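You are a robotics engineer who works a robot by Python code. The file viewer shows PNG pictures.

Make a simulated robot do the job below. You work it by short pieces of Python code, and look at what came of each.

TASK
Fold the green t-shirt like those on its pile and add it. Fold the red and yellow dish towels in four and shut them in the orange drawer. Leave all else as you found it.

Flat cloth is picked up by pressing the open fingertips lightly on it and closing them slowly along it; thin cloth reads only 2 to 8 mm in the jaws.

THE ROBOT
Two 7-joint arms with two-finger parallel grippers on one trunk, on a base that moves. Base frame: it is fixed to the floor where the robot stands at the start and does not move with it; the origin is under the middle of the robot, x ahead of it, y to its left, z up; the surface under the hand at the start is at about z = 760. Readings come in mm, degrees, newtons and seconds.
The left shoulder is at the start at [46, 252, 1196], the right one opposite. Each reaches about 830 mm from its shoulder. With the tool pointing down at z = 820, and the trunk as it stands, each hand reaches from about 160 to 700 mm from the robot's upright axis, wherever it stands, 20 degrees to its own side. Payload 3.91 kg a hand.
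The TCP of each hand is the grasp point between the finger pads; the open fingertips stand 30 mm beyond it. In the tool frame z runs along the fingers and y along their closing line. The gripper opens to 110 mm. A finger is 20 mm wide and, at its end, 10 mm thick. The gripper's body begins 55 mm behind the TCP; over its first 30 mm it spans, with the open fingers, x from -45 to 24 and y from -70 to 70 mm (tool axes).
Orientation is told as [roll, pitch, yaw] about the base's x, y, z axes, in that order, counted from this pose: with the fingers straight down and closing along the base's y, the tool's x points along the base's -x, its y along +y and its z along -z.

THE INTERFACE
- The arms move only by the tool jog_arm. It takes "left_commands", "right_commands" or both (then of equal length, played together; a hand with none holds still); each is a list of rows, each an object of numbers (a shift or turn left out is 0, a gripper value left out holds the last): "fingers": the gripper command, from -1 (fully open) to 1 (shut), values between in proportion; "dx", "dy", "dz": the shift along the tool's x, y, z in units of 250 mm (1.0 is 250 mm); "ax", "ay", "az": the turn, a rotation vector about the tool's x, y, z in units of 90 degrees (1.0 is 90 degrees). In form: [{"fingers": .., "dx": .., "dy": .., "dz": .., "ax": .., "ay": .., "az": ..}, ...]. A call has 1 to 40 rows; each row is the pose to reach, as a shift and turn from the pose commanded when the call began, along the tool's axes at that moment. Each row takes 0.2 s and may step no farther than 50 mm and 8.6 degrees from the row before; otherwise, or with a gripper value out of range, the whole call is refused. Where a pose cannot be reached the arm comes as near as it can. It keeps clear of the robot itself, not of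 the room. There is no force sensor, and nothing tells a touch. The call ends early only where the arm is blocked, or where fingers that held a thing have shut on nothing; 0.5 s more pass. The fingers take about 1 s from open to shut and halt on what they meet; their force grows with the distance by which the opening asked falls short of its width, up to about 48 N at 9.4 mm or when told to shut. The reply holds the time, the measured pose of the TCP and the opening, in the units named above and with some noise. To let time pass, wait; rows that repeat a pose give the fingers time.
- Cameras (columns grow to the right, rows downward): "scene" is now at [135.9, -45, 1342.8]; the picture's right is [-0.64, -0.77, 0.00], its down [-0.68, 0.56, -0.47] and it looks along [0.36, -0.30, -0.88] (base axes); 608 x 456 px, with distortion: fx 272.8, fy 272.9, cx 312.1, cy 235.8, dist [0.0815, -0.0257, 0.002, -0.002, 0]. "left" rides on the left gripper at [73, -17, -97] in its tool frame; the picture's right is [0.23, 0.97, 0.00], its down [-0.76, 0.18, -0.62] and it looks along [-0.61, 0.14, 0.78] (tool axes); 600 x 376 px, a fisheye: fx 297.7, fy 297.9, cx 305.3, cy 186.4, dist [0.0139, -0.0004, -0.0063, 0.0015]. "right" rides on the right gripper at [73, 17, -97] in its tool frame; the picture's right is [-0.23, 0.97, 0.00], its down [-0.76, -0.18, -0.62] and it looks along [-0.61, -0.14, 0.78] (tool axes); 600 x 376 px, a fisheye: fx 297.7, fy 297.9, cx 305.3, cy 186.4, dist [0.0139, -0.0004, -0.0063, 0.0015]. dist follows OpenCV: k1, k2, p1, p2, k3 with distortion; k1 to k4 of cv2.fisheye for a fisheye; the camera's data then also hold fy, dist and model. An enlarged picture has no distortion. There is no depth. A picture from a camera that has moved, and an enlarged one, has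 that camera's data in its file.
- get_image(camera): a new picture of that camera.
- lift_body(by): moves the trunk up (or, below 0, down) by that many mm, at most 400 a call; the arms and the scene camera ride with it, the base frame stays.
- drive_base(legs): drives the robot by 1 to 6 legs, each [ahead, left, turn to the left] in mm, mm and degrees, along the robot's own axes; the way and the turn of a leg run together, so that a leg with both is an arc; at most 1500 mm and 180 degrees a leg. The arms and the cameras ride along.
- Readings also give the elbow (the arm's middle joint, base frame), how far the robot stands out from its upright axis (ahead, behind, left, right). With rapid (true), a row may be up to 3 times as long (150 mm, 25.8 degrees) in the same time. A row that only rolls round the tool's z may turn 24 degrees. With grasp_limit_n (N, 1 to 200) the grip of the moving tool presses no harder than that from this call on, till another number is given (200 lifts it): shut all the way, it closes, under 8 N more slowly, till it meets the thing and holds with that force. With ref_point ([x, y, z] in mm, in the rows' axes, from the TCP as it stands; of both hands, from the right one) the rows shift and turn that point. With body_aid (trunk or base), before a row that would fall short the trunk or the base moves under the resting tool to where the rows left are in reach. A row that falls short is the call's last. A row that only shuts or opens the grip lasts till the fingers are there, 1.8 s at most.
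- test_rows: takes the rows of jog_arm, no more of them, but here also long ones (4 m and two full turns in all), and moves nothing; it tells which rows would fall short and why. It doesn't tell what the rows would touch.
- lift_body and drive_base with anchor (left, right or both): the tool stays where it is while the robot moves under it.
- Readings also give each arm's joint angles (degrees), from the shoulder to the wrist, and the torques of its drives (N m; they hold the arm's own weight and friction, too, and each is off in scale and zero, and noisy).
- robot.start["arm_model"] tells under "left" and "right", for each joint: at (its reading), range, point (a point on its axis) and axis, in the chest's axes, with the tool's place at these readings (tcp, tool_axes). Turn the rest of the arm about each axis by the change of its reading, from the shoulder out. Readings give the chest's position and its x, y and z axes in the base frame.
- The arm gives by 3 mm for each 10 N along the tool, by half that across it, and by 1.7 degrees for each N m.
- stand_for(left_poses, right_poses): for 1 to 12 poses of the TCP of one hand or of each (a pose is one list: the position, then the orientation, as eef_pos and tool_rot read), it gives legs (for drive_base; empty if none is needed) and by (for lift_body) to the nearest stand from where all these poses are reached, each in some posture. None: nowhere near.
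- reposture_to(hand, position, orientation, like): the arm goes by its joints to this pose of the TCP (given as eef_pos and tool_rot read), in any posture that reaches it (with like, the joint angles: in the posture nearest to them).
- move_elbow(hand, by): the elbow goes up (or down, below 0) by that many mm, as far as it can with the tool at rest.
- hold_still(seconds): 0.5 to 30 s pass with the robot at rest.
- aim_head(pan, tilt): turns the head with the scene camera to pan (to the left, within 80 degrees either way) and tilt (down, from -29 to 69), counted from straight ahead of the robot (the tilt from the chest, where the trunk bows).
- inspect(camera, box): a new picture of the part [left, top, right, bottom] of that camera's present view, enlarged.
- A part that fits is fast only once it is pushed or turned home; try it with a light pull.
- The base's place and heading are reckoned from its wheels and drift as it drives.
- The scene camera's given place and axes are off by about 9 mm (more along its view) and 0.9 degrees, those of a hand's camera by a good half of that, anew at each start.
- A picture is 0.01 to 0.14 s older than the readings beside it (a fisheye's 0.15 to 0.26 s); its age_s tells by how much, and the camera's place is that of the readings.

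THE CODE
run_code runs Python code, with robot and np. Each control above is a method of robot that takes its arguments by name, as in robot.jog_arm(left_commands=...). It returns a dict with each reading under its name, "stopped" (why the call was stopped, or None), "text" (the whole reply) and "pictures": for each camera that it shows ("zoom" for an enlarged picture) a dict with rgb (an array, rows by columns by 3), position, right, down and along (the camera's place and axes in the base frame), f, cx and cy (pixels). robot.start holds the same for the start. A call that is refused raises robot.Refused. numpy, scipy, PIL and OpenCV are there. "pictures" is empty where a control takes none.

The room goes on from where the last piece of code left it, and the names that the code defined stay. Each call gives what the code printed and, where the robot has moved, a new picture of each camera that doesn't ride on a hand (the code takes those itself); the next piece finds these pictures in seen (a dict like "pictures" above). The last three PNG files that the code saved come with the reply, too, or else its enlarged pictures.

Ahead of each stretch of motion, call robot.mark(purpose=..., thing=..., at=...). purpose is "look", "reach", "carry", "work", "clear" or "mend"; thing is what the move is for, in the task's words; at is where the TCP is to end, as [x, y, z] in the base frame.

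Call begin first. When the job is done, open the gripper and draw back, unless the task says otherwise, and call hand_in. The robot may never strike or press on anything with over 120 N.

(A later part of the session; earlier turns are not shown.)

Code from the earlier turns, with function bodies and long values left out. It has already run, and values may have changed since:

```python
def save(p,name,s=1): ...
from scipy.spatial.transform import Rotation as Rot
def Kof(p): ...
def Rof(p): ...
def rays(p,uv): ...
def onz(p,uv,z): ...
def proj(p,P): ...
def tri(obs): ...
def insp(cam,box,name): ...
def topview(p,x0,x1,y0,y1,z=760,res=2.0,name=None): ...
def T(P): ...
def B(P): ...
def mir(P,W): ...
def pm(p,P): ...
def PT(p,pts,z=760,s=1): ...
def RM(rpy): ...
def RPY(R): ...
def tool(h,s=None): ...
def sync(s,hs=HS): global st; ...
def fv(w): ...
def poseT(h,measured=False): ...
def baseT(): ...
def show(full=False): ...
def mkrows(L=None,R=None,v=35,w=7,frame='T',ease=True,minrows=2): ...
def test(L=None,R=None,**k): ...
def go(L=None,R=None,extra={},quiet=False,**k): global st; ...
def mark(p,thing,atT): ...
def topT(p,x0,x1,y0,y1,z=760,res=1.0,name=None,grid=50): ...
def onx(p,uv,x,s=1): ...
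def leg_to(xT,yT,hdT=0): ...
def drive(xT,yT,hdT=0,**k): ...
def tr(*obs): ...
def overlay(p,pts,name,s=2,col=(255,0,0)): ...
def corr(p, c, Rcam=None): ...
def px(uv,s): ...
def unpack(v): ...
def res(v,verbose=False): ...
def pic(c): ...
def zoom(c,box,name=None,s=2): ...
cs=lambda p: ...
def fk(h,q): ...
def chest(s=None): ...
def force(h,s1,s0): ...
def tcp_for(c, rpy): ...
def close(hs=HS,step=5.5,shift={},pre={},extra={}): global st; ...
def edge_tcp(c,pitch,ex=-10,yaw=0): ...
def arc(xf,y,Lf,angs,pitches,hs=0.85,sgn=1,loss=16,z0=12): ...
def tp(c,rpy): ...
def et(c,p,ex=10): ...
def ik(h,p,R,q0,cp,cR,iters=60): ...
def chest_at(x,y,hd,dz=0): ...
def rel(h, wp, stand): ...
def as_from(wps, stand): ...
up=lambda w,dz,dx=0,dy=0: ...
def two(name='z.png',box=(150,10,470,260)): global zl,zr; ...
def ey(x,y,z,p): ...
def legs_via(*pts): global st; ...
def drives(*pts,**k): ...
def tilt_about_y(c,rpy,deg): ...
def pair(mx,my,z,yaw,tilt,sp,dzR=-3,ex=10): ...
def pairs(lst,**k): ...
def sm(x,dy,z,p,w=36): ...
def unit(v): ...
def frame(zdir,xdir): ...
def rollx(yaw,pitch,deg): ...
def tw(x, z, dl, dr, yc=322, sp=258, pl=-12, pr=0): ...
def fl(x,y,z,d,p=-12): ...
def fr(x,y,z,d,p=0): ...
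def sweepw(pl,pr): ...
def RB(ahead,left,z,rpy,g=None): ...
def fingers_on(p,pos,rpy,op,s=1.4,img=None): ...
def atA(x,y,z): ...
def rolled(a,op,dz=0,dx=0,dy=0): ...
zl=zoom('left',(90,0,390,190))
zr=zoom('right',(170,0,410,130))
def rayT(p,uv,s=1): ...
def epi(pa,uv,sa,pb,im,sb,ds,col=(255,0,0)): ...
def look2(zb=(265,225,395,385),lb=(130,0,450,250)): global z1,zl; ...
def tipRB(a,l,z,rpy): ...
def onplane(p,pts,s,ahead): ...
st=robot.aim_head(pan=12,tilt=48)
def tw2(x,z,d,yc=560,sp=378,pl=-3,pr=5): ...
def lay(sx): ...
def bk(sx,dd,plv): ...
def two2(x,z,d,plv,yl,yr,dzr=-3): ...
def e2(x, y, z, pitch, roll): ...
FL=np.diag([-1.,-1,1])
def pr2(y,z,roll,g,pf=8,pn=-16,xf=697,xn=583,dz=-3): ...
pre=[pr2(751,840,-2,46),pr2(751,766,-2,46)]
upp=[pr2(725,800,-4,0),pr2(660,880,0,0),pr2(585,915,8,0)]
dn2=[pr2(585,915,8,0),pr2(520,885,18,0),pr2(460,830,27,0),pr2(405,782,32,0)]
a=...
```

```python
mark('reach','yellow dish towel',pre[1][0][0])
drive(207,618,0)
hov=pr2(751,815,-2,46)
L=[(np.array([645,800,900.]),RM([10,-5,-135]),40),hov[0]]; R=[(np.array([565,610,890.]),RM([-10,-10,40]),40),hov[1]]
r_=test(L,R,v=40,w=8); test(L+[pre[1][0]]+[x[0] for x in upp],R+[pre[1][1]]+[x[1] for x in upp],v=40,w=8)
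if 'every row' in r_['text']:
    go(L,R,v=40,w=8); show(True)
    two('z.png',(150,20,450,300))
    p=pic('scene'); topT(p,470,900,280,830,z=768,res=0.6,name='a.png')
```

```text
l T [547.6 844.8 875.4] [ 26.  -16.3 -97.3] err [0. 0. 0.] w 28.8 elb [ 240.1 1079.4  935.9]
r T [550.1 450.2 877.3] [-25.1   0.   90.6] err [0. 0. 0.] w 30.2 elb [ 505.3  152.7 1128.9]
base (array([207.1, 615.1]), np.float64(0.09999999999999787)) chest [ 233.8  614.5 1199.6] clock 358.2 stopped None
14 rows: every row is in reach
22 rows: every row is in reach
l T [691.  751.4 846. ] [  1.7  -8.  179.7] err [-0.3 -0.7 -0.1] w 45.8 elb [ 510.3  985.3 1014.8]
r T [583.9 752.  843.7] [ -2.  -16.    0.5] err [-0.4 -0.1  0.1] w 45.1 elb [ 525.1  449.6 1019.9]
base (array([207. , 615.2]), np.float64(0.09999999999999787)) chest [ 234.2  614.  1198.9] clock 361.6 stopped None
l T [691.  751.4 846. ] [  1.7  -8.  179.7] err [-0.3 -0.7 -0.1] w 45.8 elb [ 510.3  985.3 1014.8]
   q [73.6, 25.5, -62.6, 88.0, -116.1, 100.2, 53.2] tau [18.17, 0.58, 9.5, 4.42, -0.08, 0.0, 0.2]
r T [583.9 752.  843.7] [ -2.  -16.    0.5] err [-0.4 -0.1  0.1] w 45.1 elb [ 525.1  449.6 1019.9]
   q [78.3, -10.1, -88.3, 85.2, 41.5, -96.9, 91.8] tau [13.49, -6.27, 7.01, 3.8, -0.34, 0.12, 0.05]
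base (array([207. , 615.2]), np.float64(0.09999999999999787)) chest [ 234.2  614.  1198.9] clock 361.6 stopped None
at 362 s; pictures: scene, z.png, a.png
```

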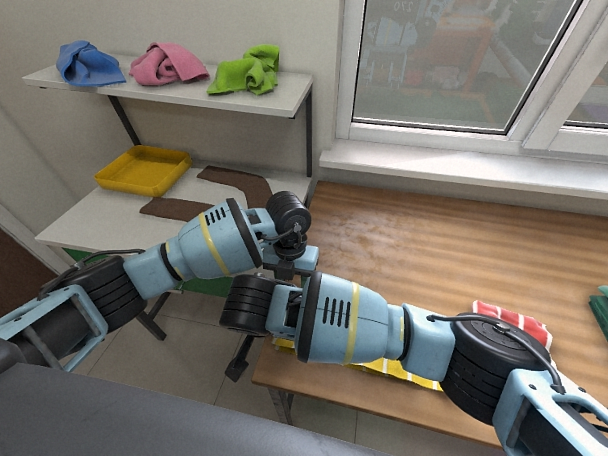

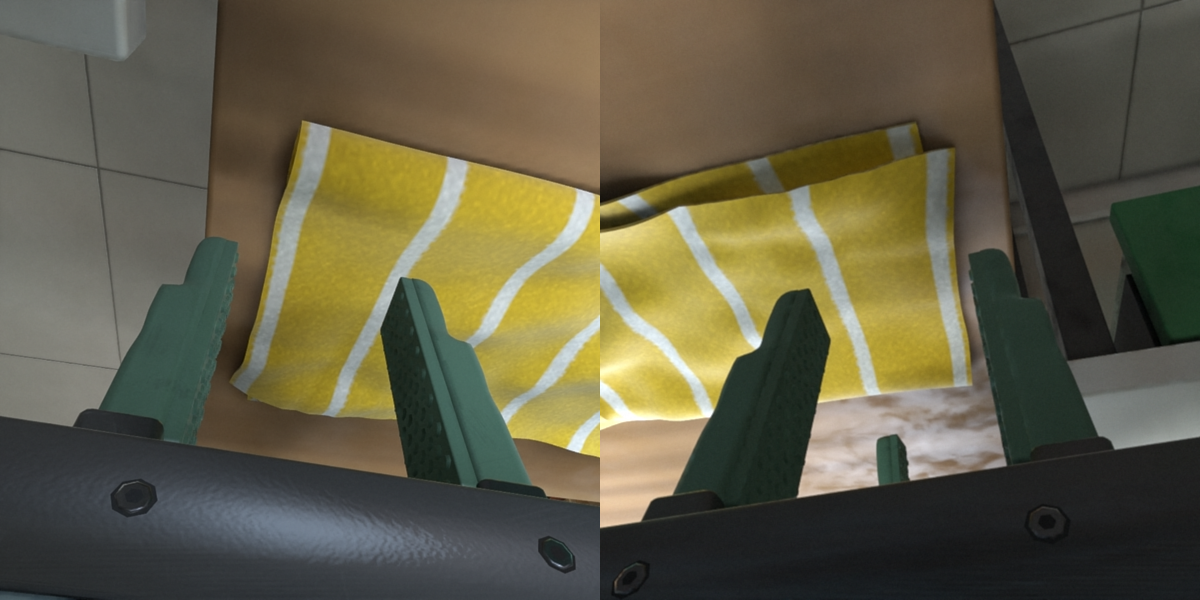

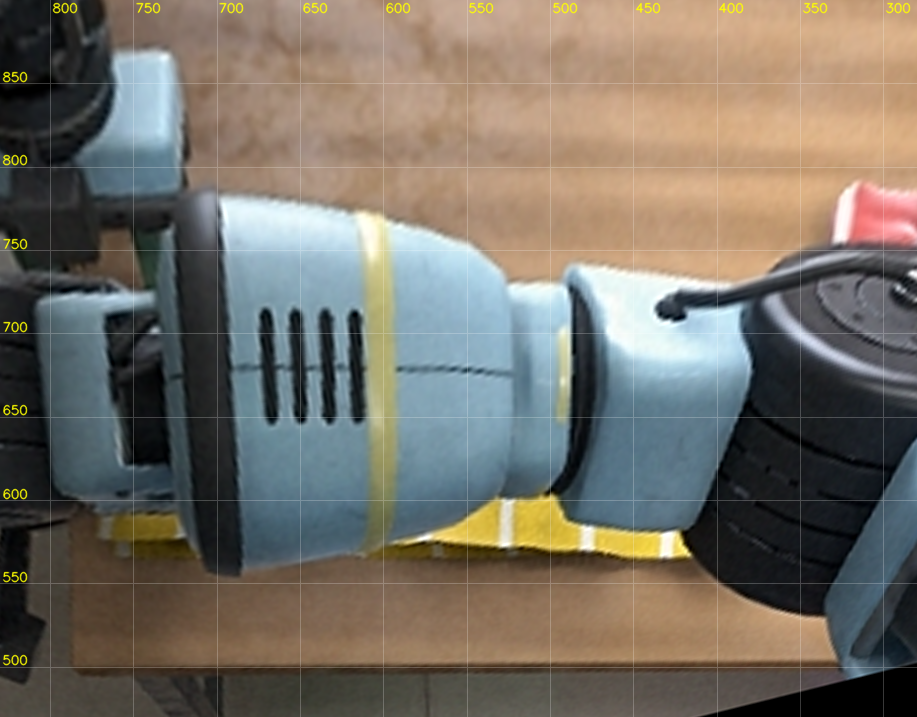

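```python
print('L far corner, edge',PT(zl,[(302,122),(280,220),(262,305),(231,381)],770))
print('L table edge',PT(zl,[(216,50),(207,220)],763.5))
print('R bottom corner',PT(zr,[(316,122)],765),'top corner, edge',PT(zr,[(354,148),(353,240),(362,300),(371,386)],770))
print('R table edge',PT(zr,[(397,40),(412,230)],763.5))
print('top corner tri',tr((zl,(231,381),1),(zr,(354,148),1)),'fold corner',tr((zl,(302,122),1),(zr,(371,386),1)))
```

```text
L far corner, edge [[717.6 759.3 770. ]
 [681.7 760.3 770. ]
 [639.5 761.  770. ]
 [586.  769.2 770. ]]
L table edge [[729.8 788.3 763.5]
 [671.7 787.4 763.5]]
R bottom corner [[566.8 765.7 765. ]] top corner, edge [[575.2 776.1 770. ]
 [612.2 770.2 770. ]
 [646.3 769.  770. ]
 [716.9 764.5 770. ]]
R table edge [[550.  792.6 763.5]
 [618.4 793.3 763.5]]
top corner tri (array([578.8, 772.7, 764. ]), [3.4, 3.4]) fold corner (array([717.6, 761.9, 769.7]), [2.6, 2.6])
at 362 s; pictures: none, as the robot has not moved
```

```python
def eL(x,y,z,roll,g,pf=8):
    a=e2(x,y,z,pf,roll); return (a[0],a[1]@FL,g)
def eR(x,y,z,roll,g,pn=-16): return (*e2(x,y,z,pn,roll),g)
L=[eL(701,742,780,-2,46),eL(701,742,763.5,-2,46)]; R=[eR(585,753,776,-2,50),eR(585,753,759.5,-2,50)]
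mark('reach','yellow dish towel',L[-1][0])
s0=st
go(L,R,v=13)
print(force('left',st,s0),force('right',st,s0))
two('z.png',(170,90,430,300))
```

```text
l T [695.5 742.6 797.9] [  1.9  -7.8 179.7] err [ 0.2 -0.5  3.3] w 45.8 elb [ 506.1  969.4 1000.1]
r T [585.5 754.3 792.9] [ -2.1 -16.    0.6] err [-0.9  0.2  1.8] w 51.4 elb [ 512.4  454.1 1004. ]
base (array([207. , 615.2]), np.float64(0.09999999999999787)) chest [ 233.   614.1 1199.4] clock 363.2 stopped None
[0.3 0.6 7.8] [ 1.4 -0.7  3.9]
at 363 s; pictures: scene, z.png
```

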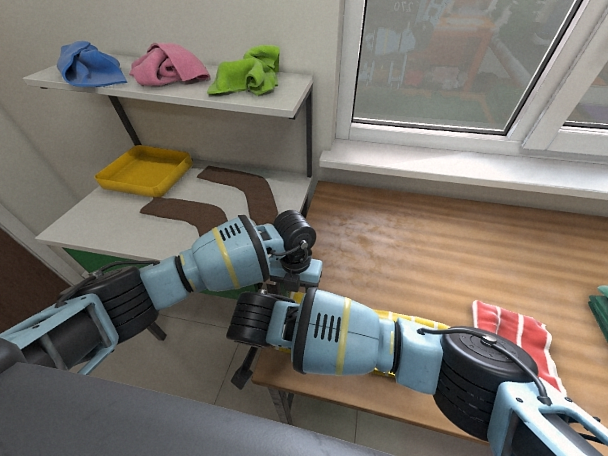

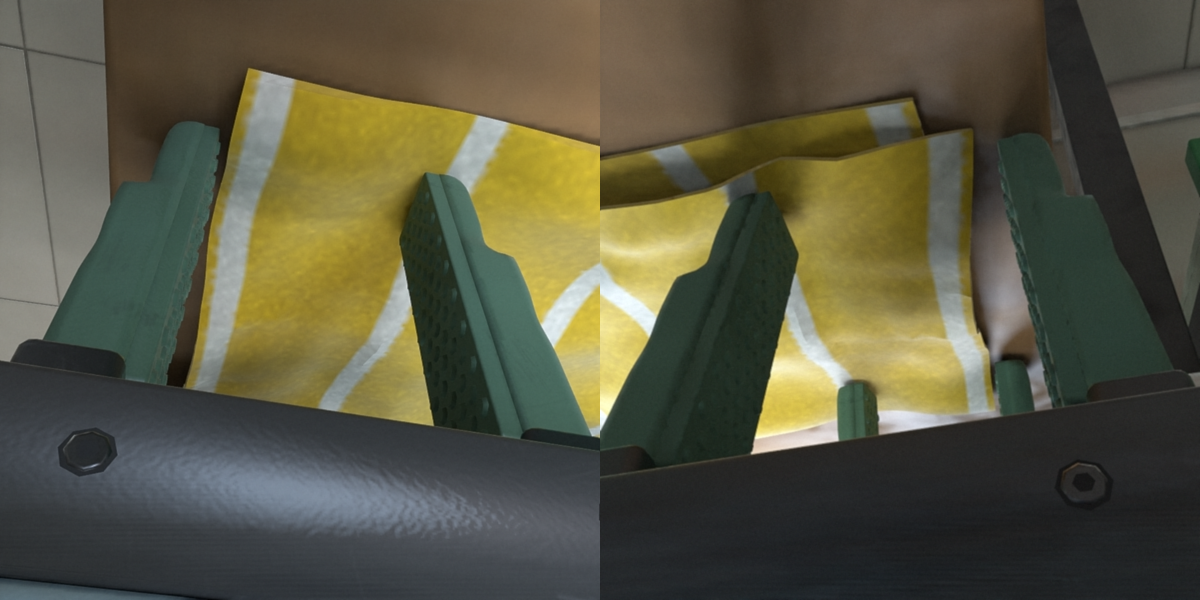

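```python
close(step=5.5,shift={'left':[0,-18,0.3],'right':[0,-20,0]},pre={'left':[0,-1,0],'right':[0,-1,-1.3]})
print(force('left',st,s0),force('right',st,s0))
two('z.png',(190,110,410,300))
```

```text
l T [694.9 725.6 798.3] [  2.   -7.7 179.8] err [-0.3  1.5  3.4] w 6.2 elb [510.2 956.9 999. ]
r T [585.8 735.  793.6] [ -1.8 -16.    0.7] err [-0.5  1.9  3.8] w 7.8 elb [516.8 433.1 999.9]
base (array([207.1, 615.3]), np.float64(0.09999999999999787)) chest [ 233.1  614.3 1199.1] clock 365.7 stopped None
[-0.6  2.7  7.5] [2.5 3.3 8.1]
at 366 s; pictures: scene, z.png
```

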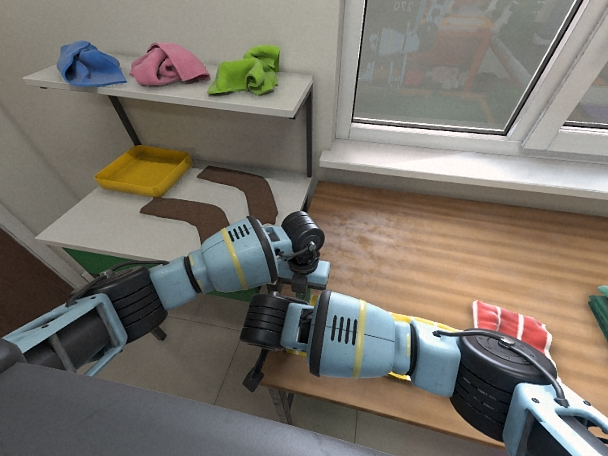

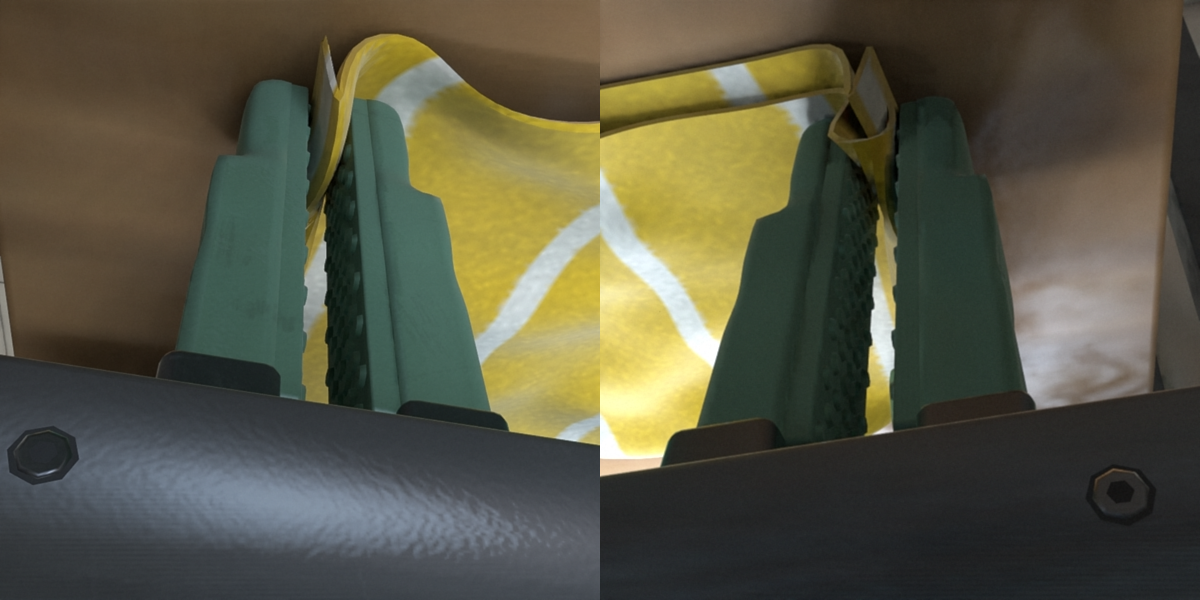

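```python
def p3(y,z,roll,g=0,dy=8,dz=-4): return eL(701,y,z,roll,g),eR(585,y+dy,z+dz,roll,g)
a=[p3(708,800,-5),p3(655,870,-3),p3(580,903,6)]
L=[x[0] for x in a];R=[x[1] for x in a]
r_=test(L,R,v=26)
if 'every row' in r_['text']:
    mark('work','yellow dish towel',L[-1][0])
    go(L,R,v=26)
    two('z.png',(100,0,500,330))
    p=pic('scene'); topT(p,470,900,280,830,z=768,res=0.6,name='a.png')
dn3=[p3(580,903,6),p3(520,880,16),p3(462,832,26),p3(412,780,32)]
for stand in ((210,490,-20),(215,470,-20),(230,460,-18)):
    print(stand,end=' ');test(as_from([x[0] for x in dn3],stand),as_from([x[1] for x in dn3],stand),v=30)
```

```text
10 rows: every row is in reach
l T [694.9 576.5 933.9] [  -6.    -7.9 -178.9] err [-0.3 -0.2 -0. ] w 3.4 elb [ 573.7  828.6 1109. ]
r T [586.  583.9 930.4] [  6.4 -15.9  -1.5] err [-0.4 -0.8 -0. ] w 7.7 elb [ 540.3  260.7 1056.9]
base (array([207. , 615.2]), np.float64(0.09999999999999787)) chest [ 233.8  613.4 1199.6] clock 368.1 stopped None
(210, 490, -20) 23 rows: every row is in reach
(215, 470, -20) 24 rows: right hand would fall short: row 9, 10, 11, 12, 13, 14 (row 9: the arm would meet the robot's body; short by 6.0 mm and 1.0 degrees; another posture of the arm reaches the last pose; with body_aid the robot looks for a place from which the rows are in reach)
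(230, 460, -18) 23 rows: right hand would fall short: row 9, 10, 11, 12, 13 (row 9: the arm would meet the robot's body; short by 7.0 mm and 1.0 degrees; another posture of the arm reaches the last pose; with body_aid the robot looks for a place from which the rows are in reach)
at 369 s; pictures: scene, z.png, a.png
```

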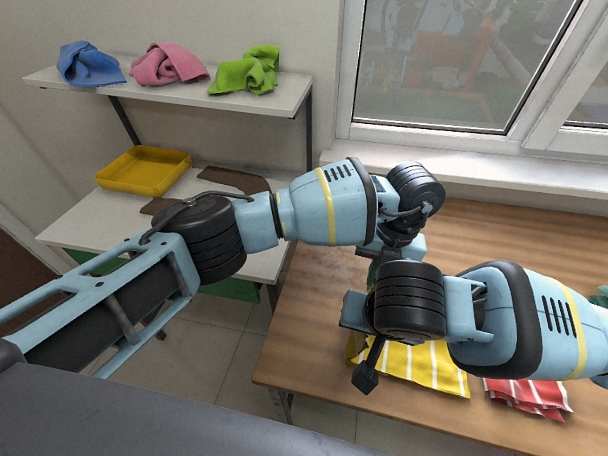

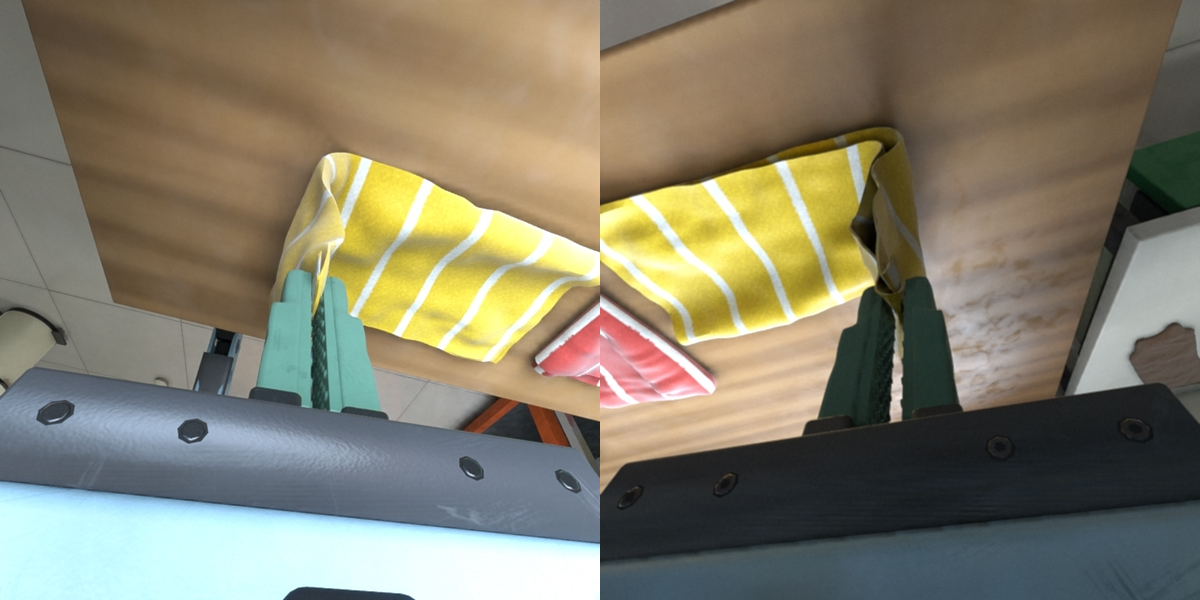

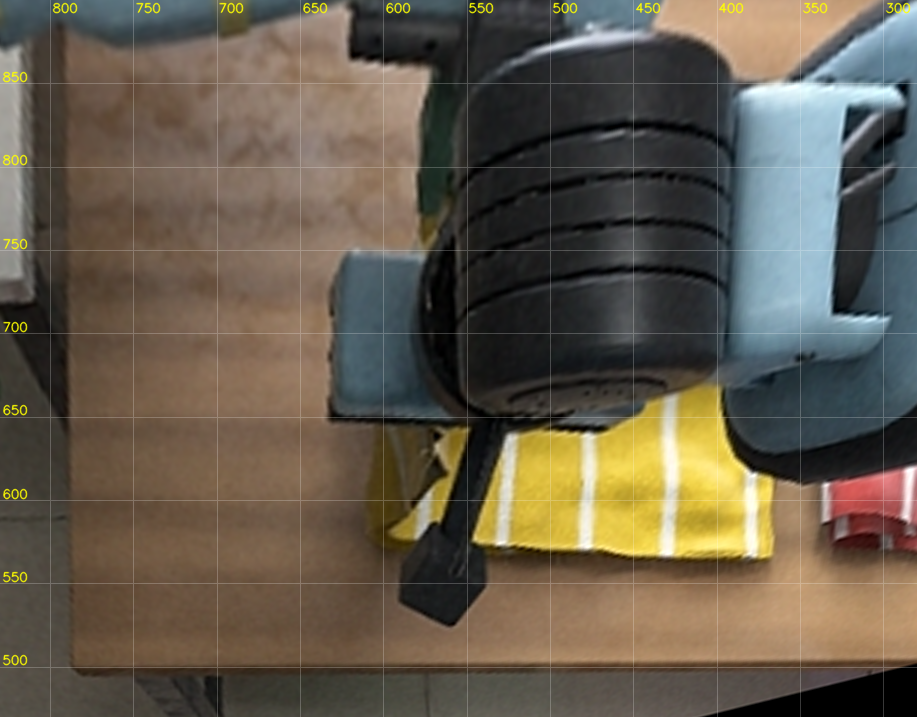

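```python
drive(210,494,-20,anchor='both')
two('z.png',(100,0,500,330))
p=pic('scene'); topT(p,470,900,280,830,z=768,res=0.6,name='a.png')
test([x[0] for x in dn3[1:]],[x[1] for x in dn3[1:]],v=24)
```

```text
l T [694.6 577.7 934.1] [  -5.9   -7.9 -179.3] err [0. 0. 0.] w 3.4 elb [ 630.   852.1 1100.8]
r T [588.  584.8 930.6] [  6.  -16.1  -2. ] err [0. 0. 0.] w 7.7 elb [ 476.   266.4 1069.9]
base (array([205.3, 494.1]), np.float64(-20.400000000000002)) chest [ 235.4  484.1 1199.8] clock 372.1 stopped None
11 rows: every row is in reach
at 373 s; pictures: scene, z.png, a.png
```

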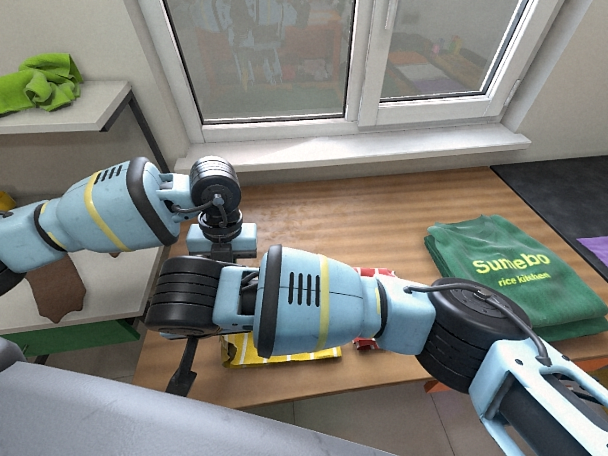

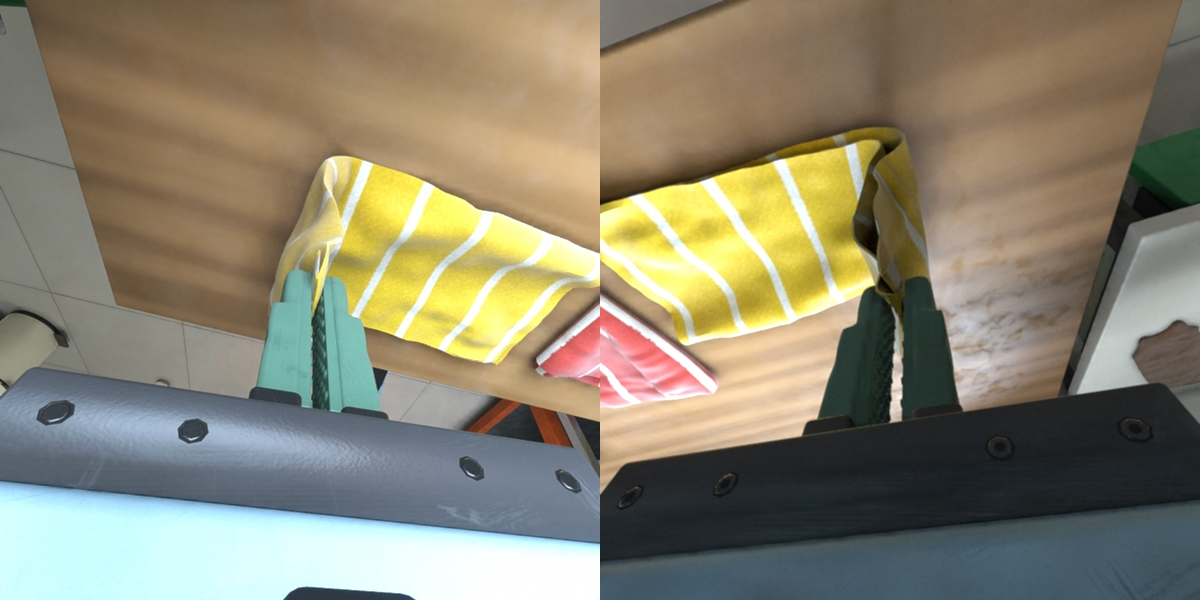

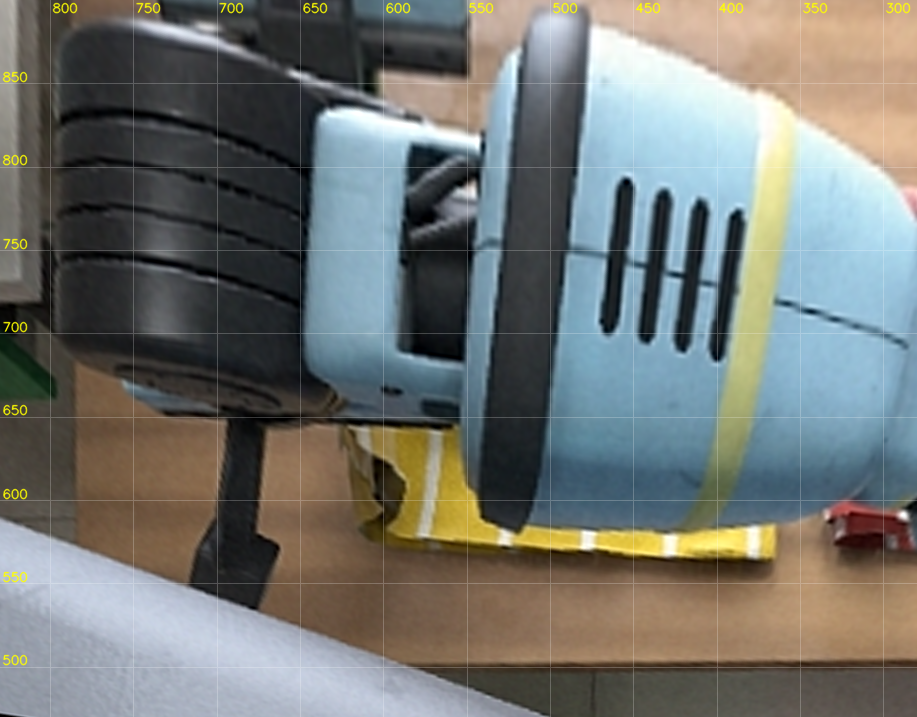

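```python
a=[p3(522,878,16),p3(464,830,26),p3(414,780,32,dy=9)]
L=[x[0] for x in a];R=[x[1] for x in a]
mark('work','yellow dish towel',L[-1][0])
go(L,R,v=22)
two('z.png',(100,0,500,330))
p=pic('scene'); topT(p,470,900,280,830,z=772,res=0.6,name='a.png')
```

```text
l T [695.2 397.  806.8] [ -32.    -6.6 -175.9] err [-0.  -0.5  0.4] w 3.4 elb [ 617.   567.  1077.1]
r T [586.7 407.4 803.4] [ 33.  -13.5  -8.8] err [0.4 1.1 0.6] w 3.2 elb [356.3  60.1 985.2]
base (array([205.4, 494. ]), np.float64(-20.400000000000002)) chest [ 235.4  483.5 1199.1] clock 376.3 stopped None
at 376 s; pictures: scene, z.png, a.png
```

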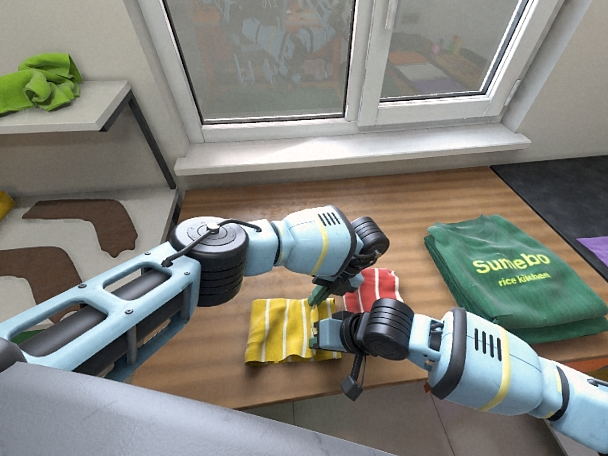

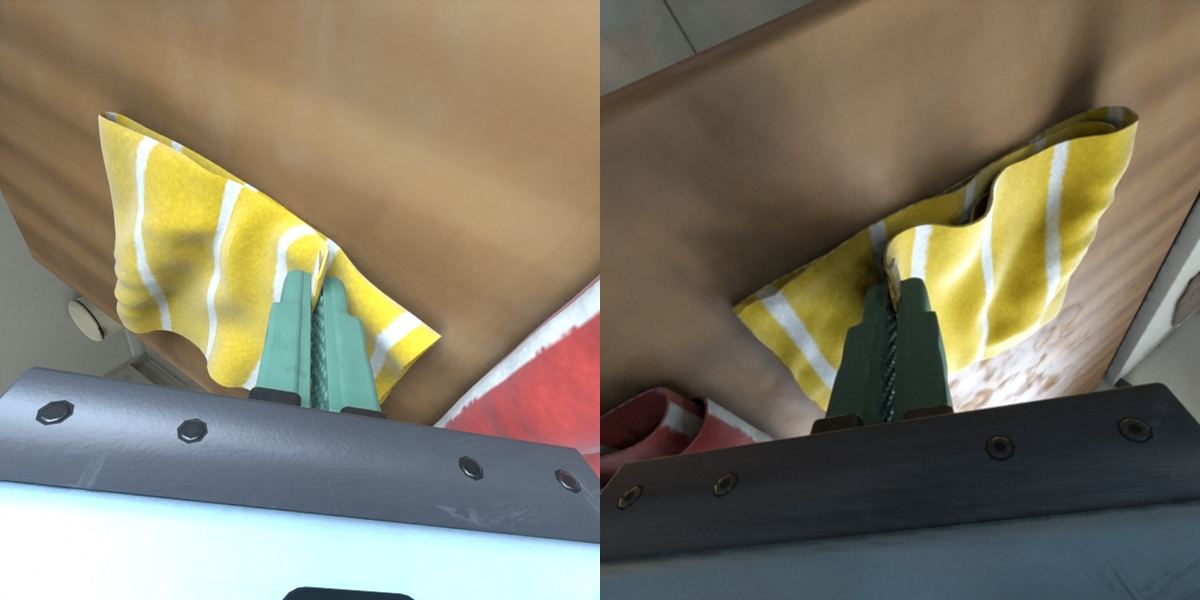

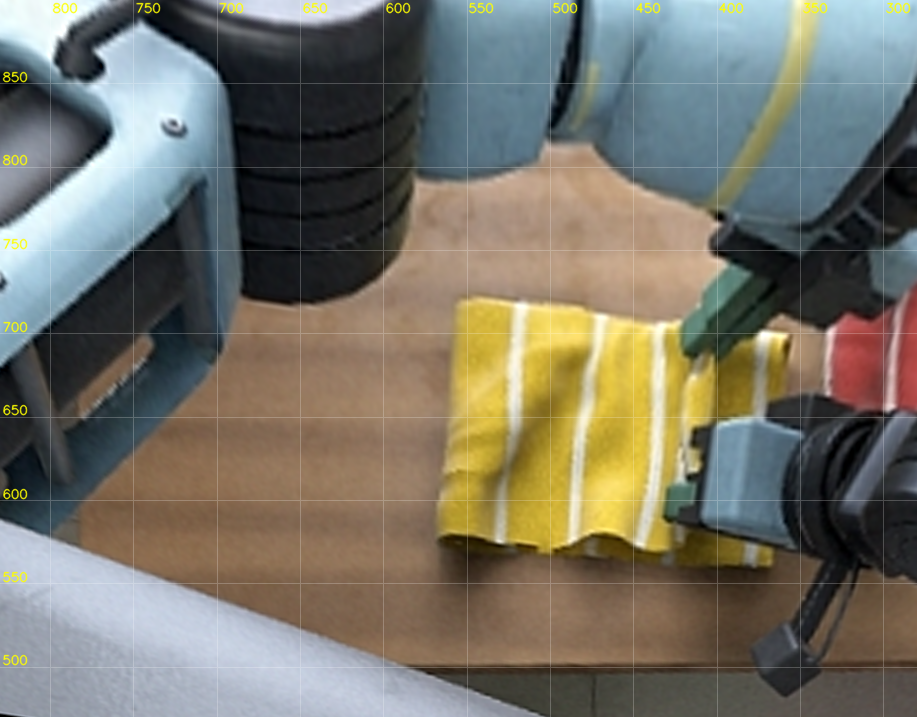

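```python
a=[p3(400,780,32,0,dy=8),p3(399,780,31,0,dy=8),p3(398,781,14,26,dy=8)]
L=[x[0] for x in a];R=[x[1] for x in a]
r_=test(L[:1],R[:1],v=12); test(L,R,v=12)
if 'every row' in r_['text']:
    go(L[:1],R[:1],v=9)
    go(L[2:],R[2:],v=12,w=5)
    two('z.png',(170,70,430,300))
    p=pic('scene'); topT(p,470,900,280,830,z=772,res=0.6,name='a.png')
```

```text
3 rows: every row is in reach
6 rows: every row is in reach
l T [694.8 383.6 807. ] [ -32.    -6.6 -175.9] err [-0.5  0.1  0.6] w 3.4 elb [ 606.8  549.8 1077.2]
r T [586.3 392.3 803.1] [ 33.  -13.5  -8.8] err [0.  1.  0.3] w 3.4 elb [349.9  49.8 988.9]
base (array([205.4, 494. ]), np.float64(-20.400000000000002)) chest [ 235.4  483.5 1199.1] clock 377.4 stopped None
l T [695.4 390.5 811.3] [ -14.1   -7.9 -178.3] err [0.1 0.  0.1] w 26.4 elb [ 643.6  630.3 1080. ]
r T [586.9 399.1 807.6] [ 14.5 -15.6  -4.1] err [ 0.5  0.7 -0.1] w 25.9 elb [ 389.3   82.5 1000.1]
base (array([205.4, 494. ]), np.float64(-20.400000000000002)) chest [ 235.4  483.5 1199.1] clock 379.2 stopped None
at 379 s; pictures: scene, z.png, a.png
```

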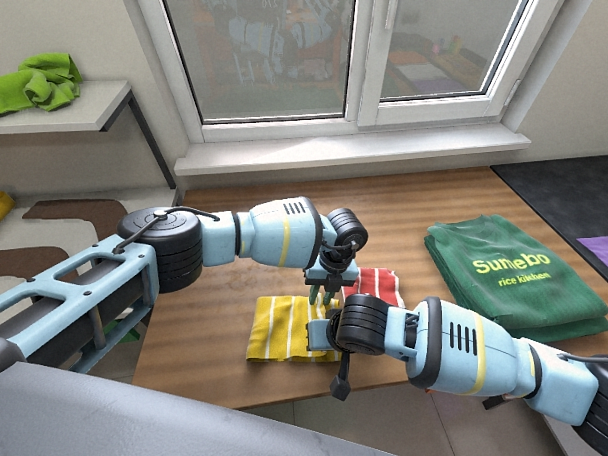

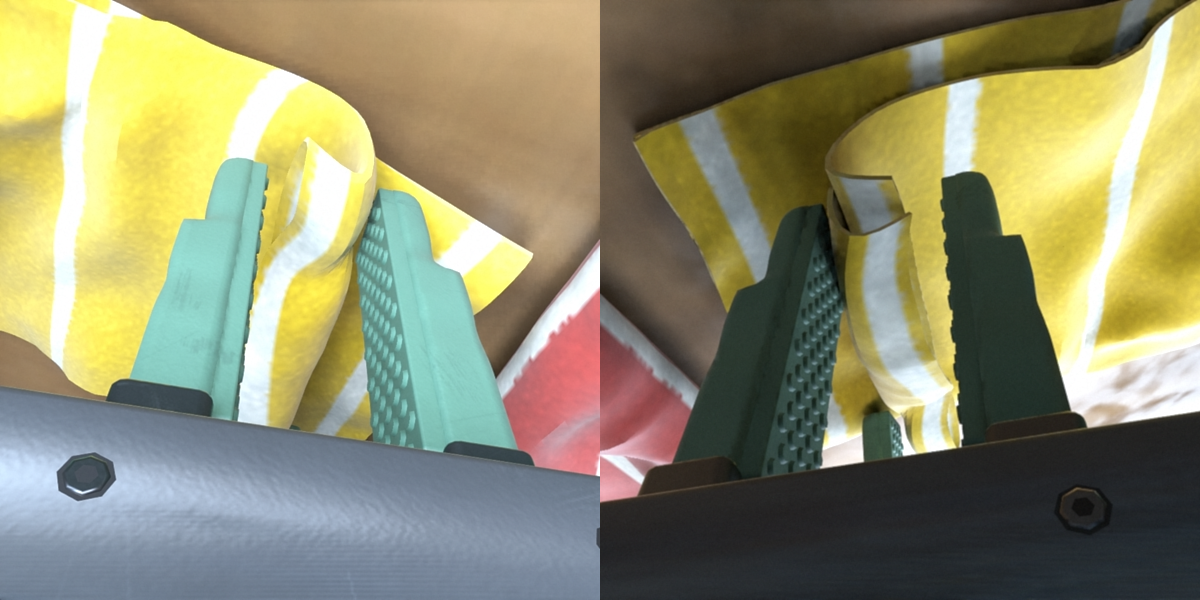

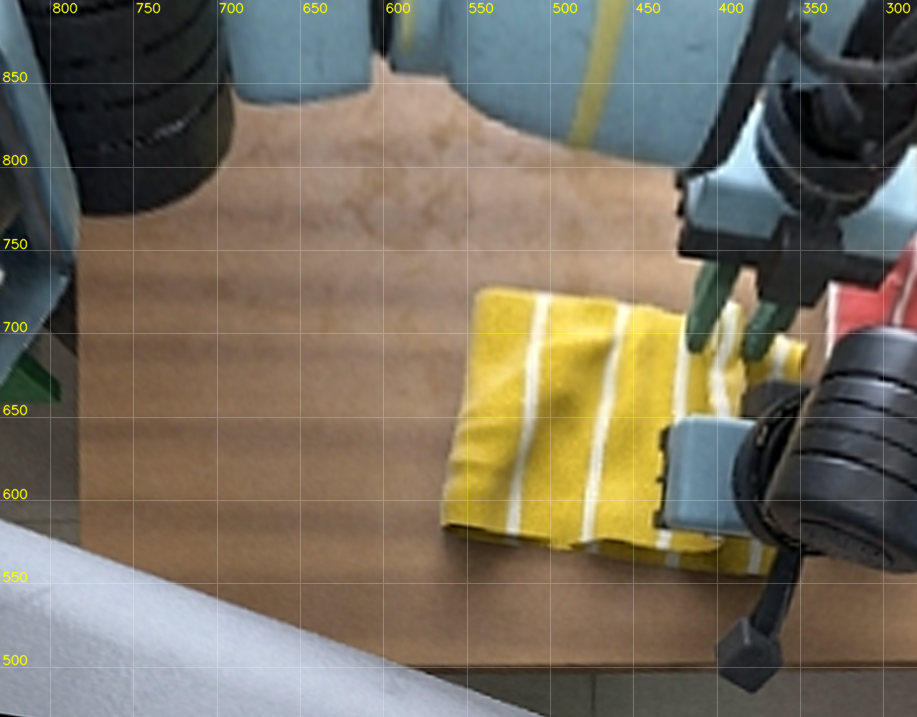

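```python
a=[p3(396,778,5,24,dy=8),p3(375,777,3,22,dy=9),p3(356,775.5,2,18,dy=10),p3(354,790,3,18,dy=10),p3(375,850,6,24,dy=10)]
L=[x[0] for x in a];R=[x[1] for x in a]
r_=test(L,R,v=14)
if 'every row' in r_['text']:
    mark('work','yellow dish towel',L[2][0])
    go(L,R,v=15,w=5)
    two('z.png',(100,0,500,330))
    p=pic('scene'); topT(p,470,900,130,680,z=772,res=0.6,name='a.png')
```

```text
12 rows: every row is in reach
l T [695.3 371.2 881. ] [  -5.8   -7.7 -179.4] err [ 0.  -0.6  0.1] w 24.3 elb [ 657.6  651.3 1109. ]
r T [587.  383.2 877.2] [  6.2 -15.7  -1.8] err [ 0.6  1.5 -0.2] w 23.0 elb [ 417.3   80.1 1042.2]
base (array([205.4, 494. ]), np.float64(-20.400000000000002)) chest [ 235.3  483.6 1199.5] clock 382.1 stopped None
at 382 s; pictures: scene, z.png, a.png
```

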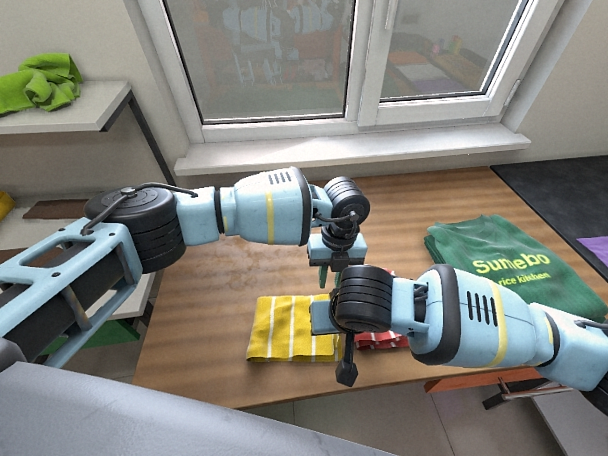

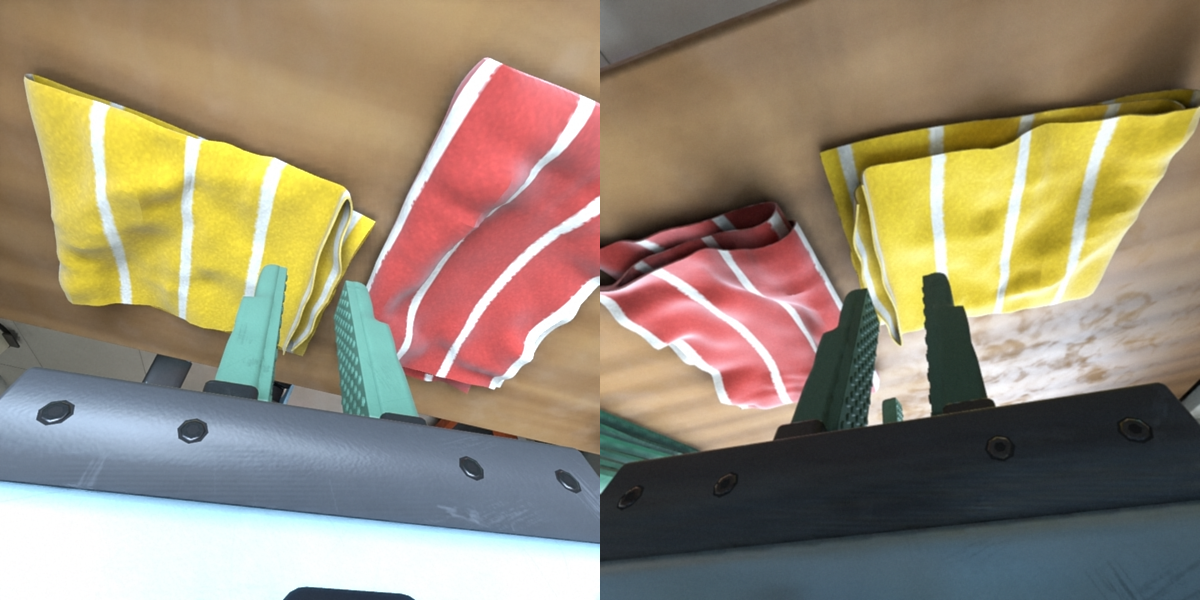

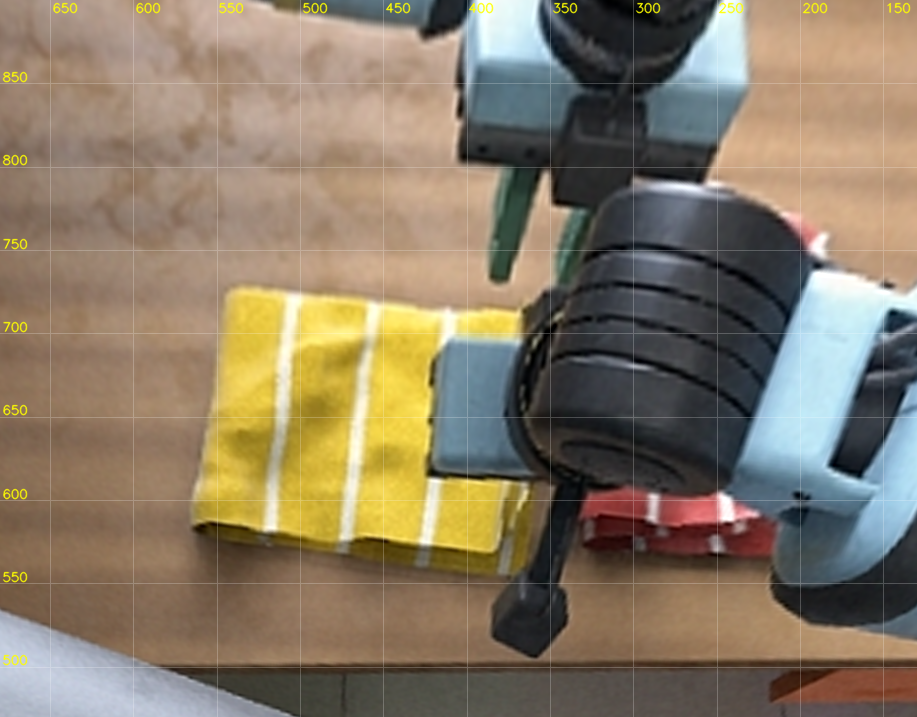

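```python
print({k:v for k,v in st.items() if 'out' in k.lower() or 'stand' in k.lower()})
zd=zoom('scene',(400,340,608,456),'a.png',1.4)
def hR(x,y,z,tilt=-62,g=40):   # right hand on the bar: pad point (12 mm short of the tips) at x,y,z
    R=rollx(90,0,tilt); return (np.array([x,y,z],float)-R[:,2]*16,R,g)
def dL(x,y,z,roll=0,yaw=0,pitch=0,g=0):   # left hand, camera away, tips' middle at x,y,z; roll>0: fingers point to +y
    R=Rot.from_euler('z',yaw,degrees=True).as_matrix()@Rot.from_euler('x',roll,degrees=True).as_matrix()@RM([0,pitch,0])@FL
    return (np.array([x,y,z],float)-R[:,2]*30,R,g)
for stand in ((-10,240,-30),(20,250,-35),(0,200,-25)):
    Rw=[(np.array([560,200,900.]),rollx(60,0,-20),40)]+as_from([hR(380,-65,740),hR(460,-65,673),hR(300,-65,673),hR(170,-65,673)],stand)
    Lw=[dL(690,600,900)]+as_from([dL(500,300,1000),dL(350,-150,850),dL(350,-150,800),dL(350,-50,660,-20),dL(350,60,625,-20),dL(400,100,900),dL(675,315,770,0,0,-10)],stand)
    print(stand); test(None,Rw,v=40); test(Lw,None,v=45)
```

```text
{"left joints allow a turn about the tool's z of": [250.0, -90.0], "right joints allow a turn about the tool's z of": [150.0, -280.0], 'stands out': [610.0, 280.0, 370.0, 370.0]}
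(-10, 240, -30)
31 rows: every row is in reach
57 rows: left hand would fall short: row 18, 19, 20, 21, 22, 23, 24, 25, 26, 27, 28, 29, 30 (row 18: the arm would meet the robot's body; short by 14.0 mm and 0.0 degrees; another posture of the arm reaches the last pose; with body_aid the robot looks for a place from which the rows are in reach)
(20, 250, -35)
31 rows: every row is in reach
57 rows: left hand would fall short: row 19, 20, 21, 22, 23, 24, 25, 26, 27, 28, 29, 30, 31, 32, 33, 34, 35 (row 19: the arm would meet the other arm; short by 21.0 mm and 0.0 degrees; another posture of the arm reaches the last pose; with body_aid the robot looks for a place from which the rows are in reach)
(0, 200, -25)
30 rows: every row is in reach
57 rows: left hand would fall short: row 14, 15, 16, 17, 18, 19, 20, 21, 22, 23, 24, 25, 26, 27, 28, 29, 30, 31, 32 (row 14: the arm would meet the other arm; short by 22.0 mm and 0.0 degrees; another posture of the arm reaches the last pose; with body_aid the robot looks for a place from which the rows are in reach)
at 382 s; pictures: scene, a.png
```

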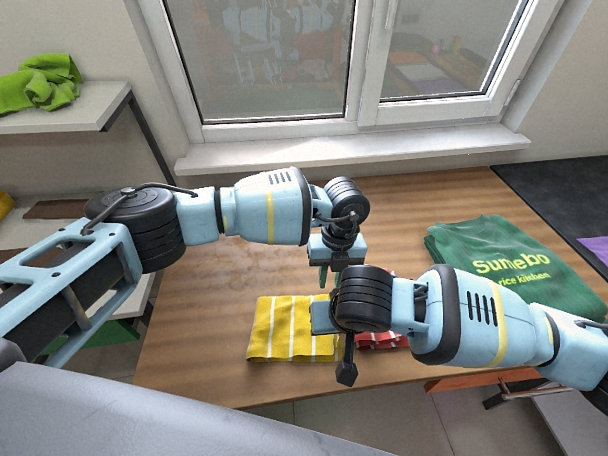

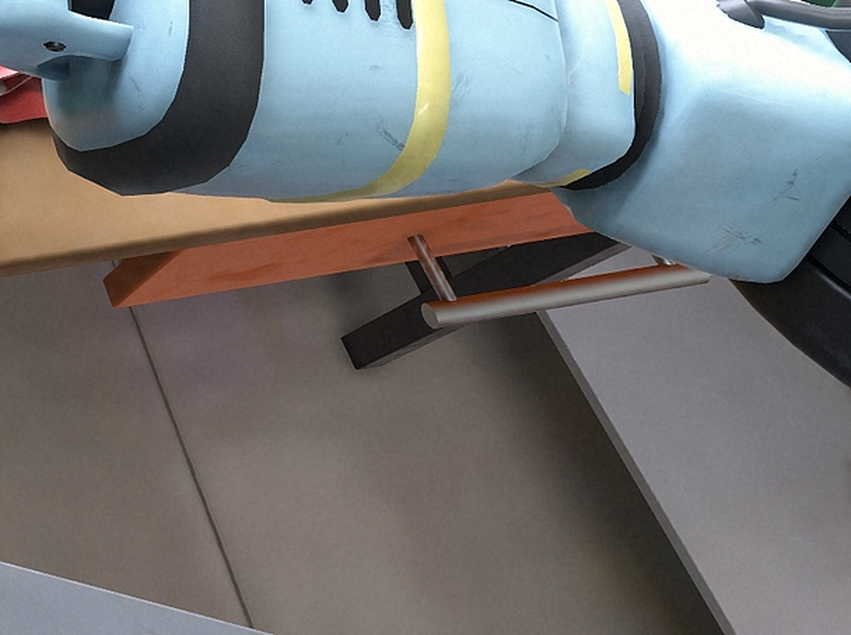

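```python
hy=dL(652,530,812,-4.5,-8.6,0,52)
L=[dL(680,440,850,0,-4,4,40),hy]
R=[(np.array([570,280,885.]),RM([0,-16,5]),32),RB(400,-235,900,rollx(70,0,-35),40)] if False else None
b_,h_=baseT(); Rz=Rot.from_euler('z',h_,degrees=True).as_matrix()
def RBm(a,l,z,M,g):
    b,h=baseT(); Rd=Rot.from_euler('z',h,degrees=True).as_matrix(); return (Rd@np.array([a,l,z],float)+[b[0],b[1],0],Rd@M,g)
Rwait=Rot.from_euler('z',22,degrees=True).as_matrix()@rollx(70,0,-35)
R=[(np.array([555,260,895.]),RM([0,-18,20]),32),RBm(420,-190,900,Rwait,40)]
print(R[-1][0])
r_=test(L,R,v=35,w=8)
if 'every row' in r_['text']:
    mark('reach','yellow dish towel',hy[0]-[0,0,45])
    go(L,R,v=35,w=8)
    zl=zoom('left',(150,20,450,300)); save(zl['rgb'],'b.png',1.3)
    p=pic('scene'); topT(p,470,900,130,680,z=775,res=0.6,name='a.png')
```

```text
[532.8 169.5 900. ]
13 rows: every row is in reach
l T [652.5 531.7 842.5] [  4.3   0.1 171.2] err [ 0.1 -0.7  0.6] w 50.4 elb [ 632.5  845.5 1101. ]
r T [532.8 170.3 899.6] [-33.4 -11.2  75.1] err [-0.   0.7 -0.4] w 39.0 elb [ 247.8  -76.5 1125. ]
base (array([205.4, 494. ]), np.float64(-20.400000000000002)) chest [ 235.   483.6 1200. ] clock 385.2 stopped None
at 385 s; pictures: scene, b.png, a.png
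```

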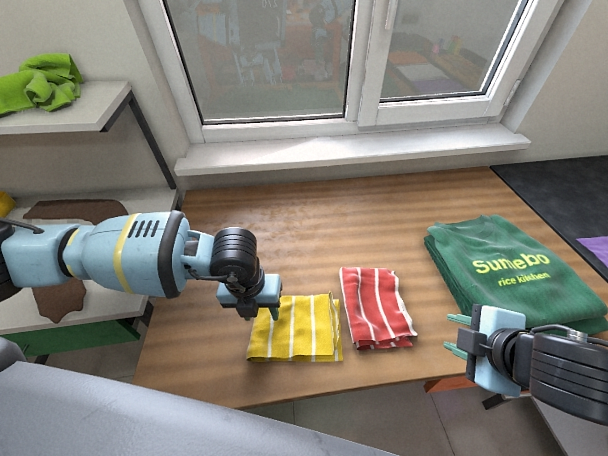

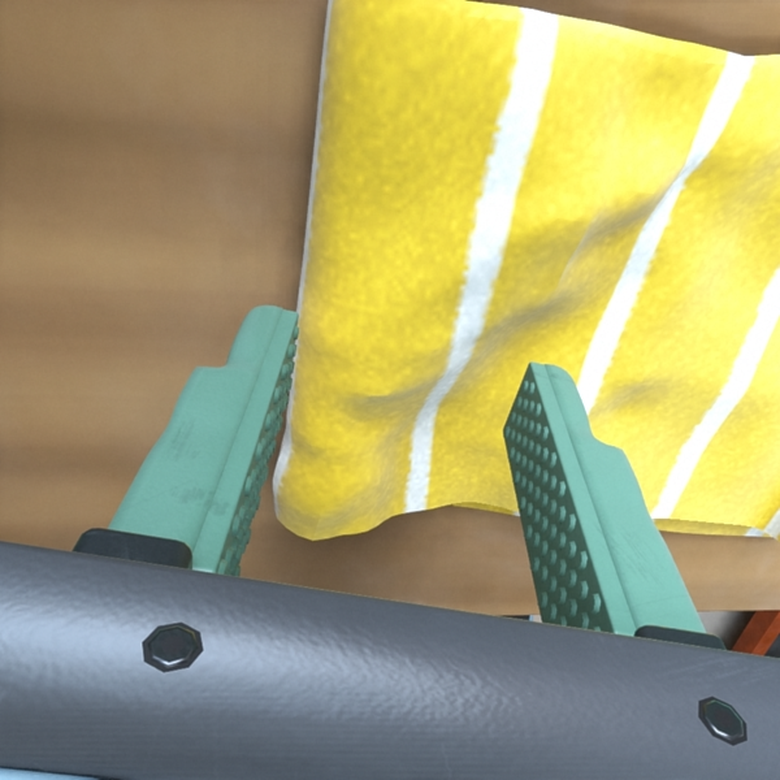

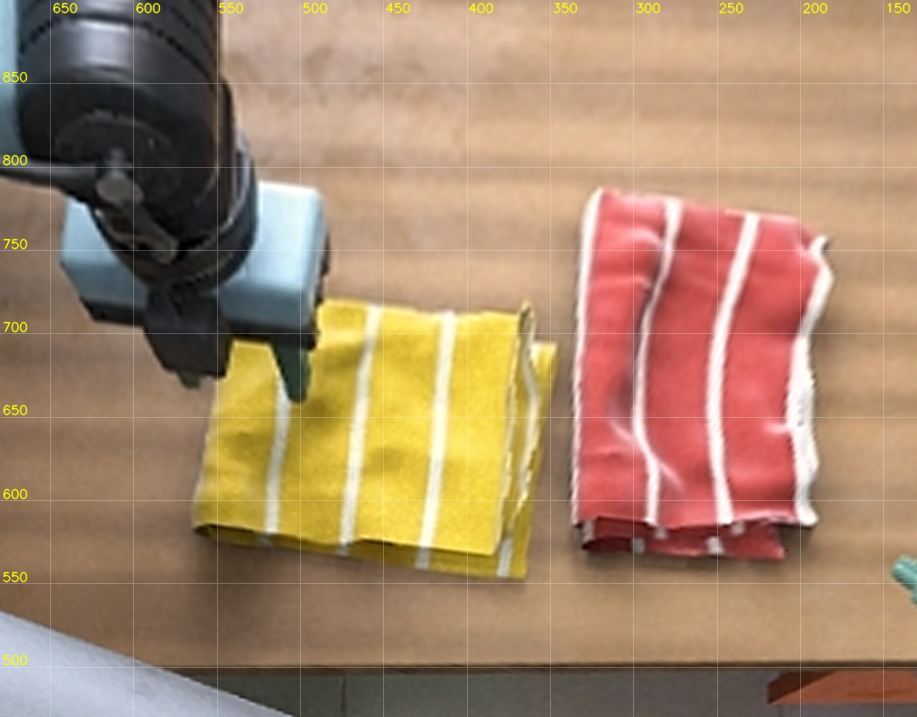

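```python
e_=PT(zl,[(328,2),(312,190),(300,305),(275,490)],773,1.3); print(e_)
ye=np.interp(652,e_[::-1,0],e_[::-1,1]); print(ye)
yc=ye+6-26
L=[dL(650,yc,785,-4.5,-8,0,52),dL(650,yc,766,-4.5,-8,0,52)]
s0=st
go(L,None,v=12)
print(force('left',st,s0))
zl=zoom('left',(170,70,430,300)); save(zl['rgb'],'b.png',1.3)
```

```text
[[719.7 545.9 773. ]
 [682.3 550.2 773. ]
 [652.  554.2 773. ]
 [584.1 565.1 773. ]]
554.1748553893832
l T [650.2 535.9 796.2] [  4.3   0.  171.9] err [-0.2 -0.6  0.3] w 50.4 elb [ 625.8  842.9 1079.1]
r T [532.8 170.5 899.6] [-33.3 -11.3  75. ] err [-0.   1.  -0.4] w 39.0 elb [ 247.8  -76.5 1125. ]
base (array([205.4, 494. ]), np.float64(-20.400000000000002)) chest [ 235.   483.8 1200.1] clock 386.8 stopped None
[ 0.9 -0.5 -0.2]
at 387 s; pictures: scene, b.png
```

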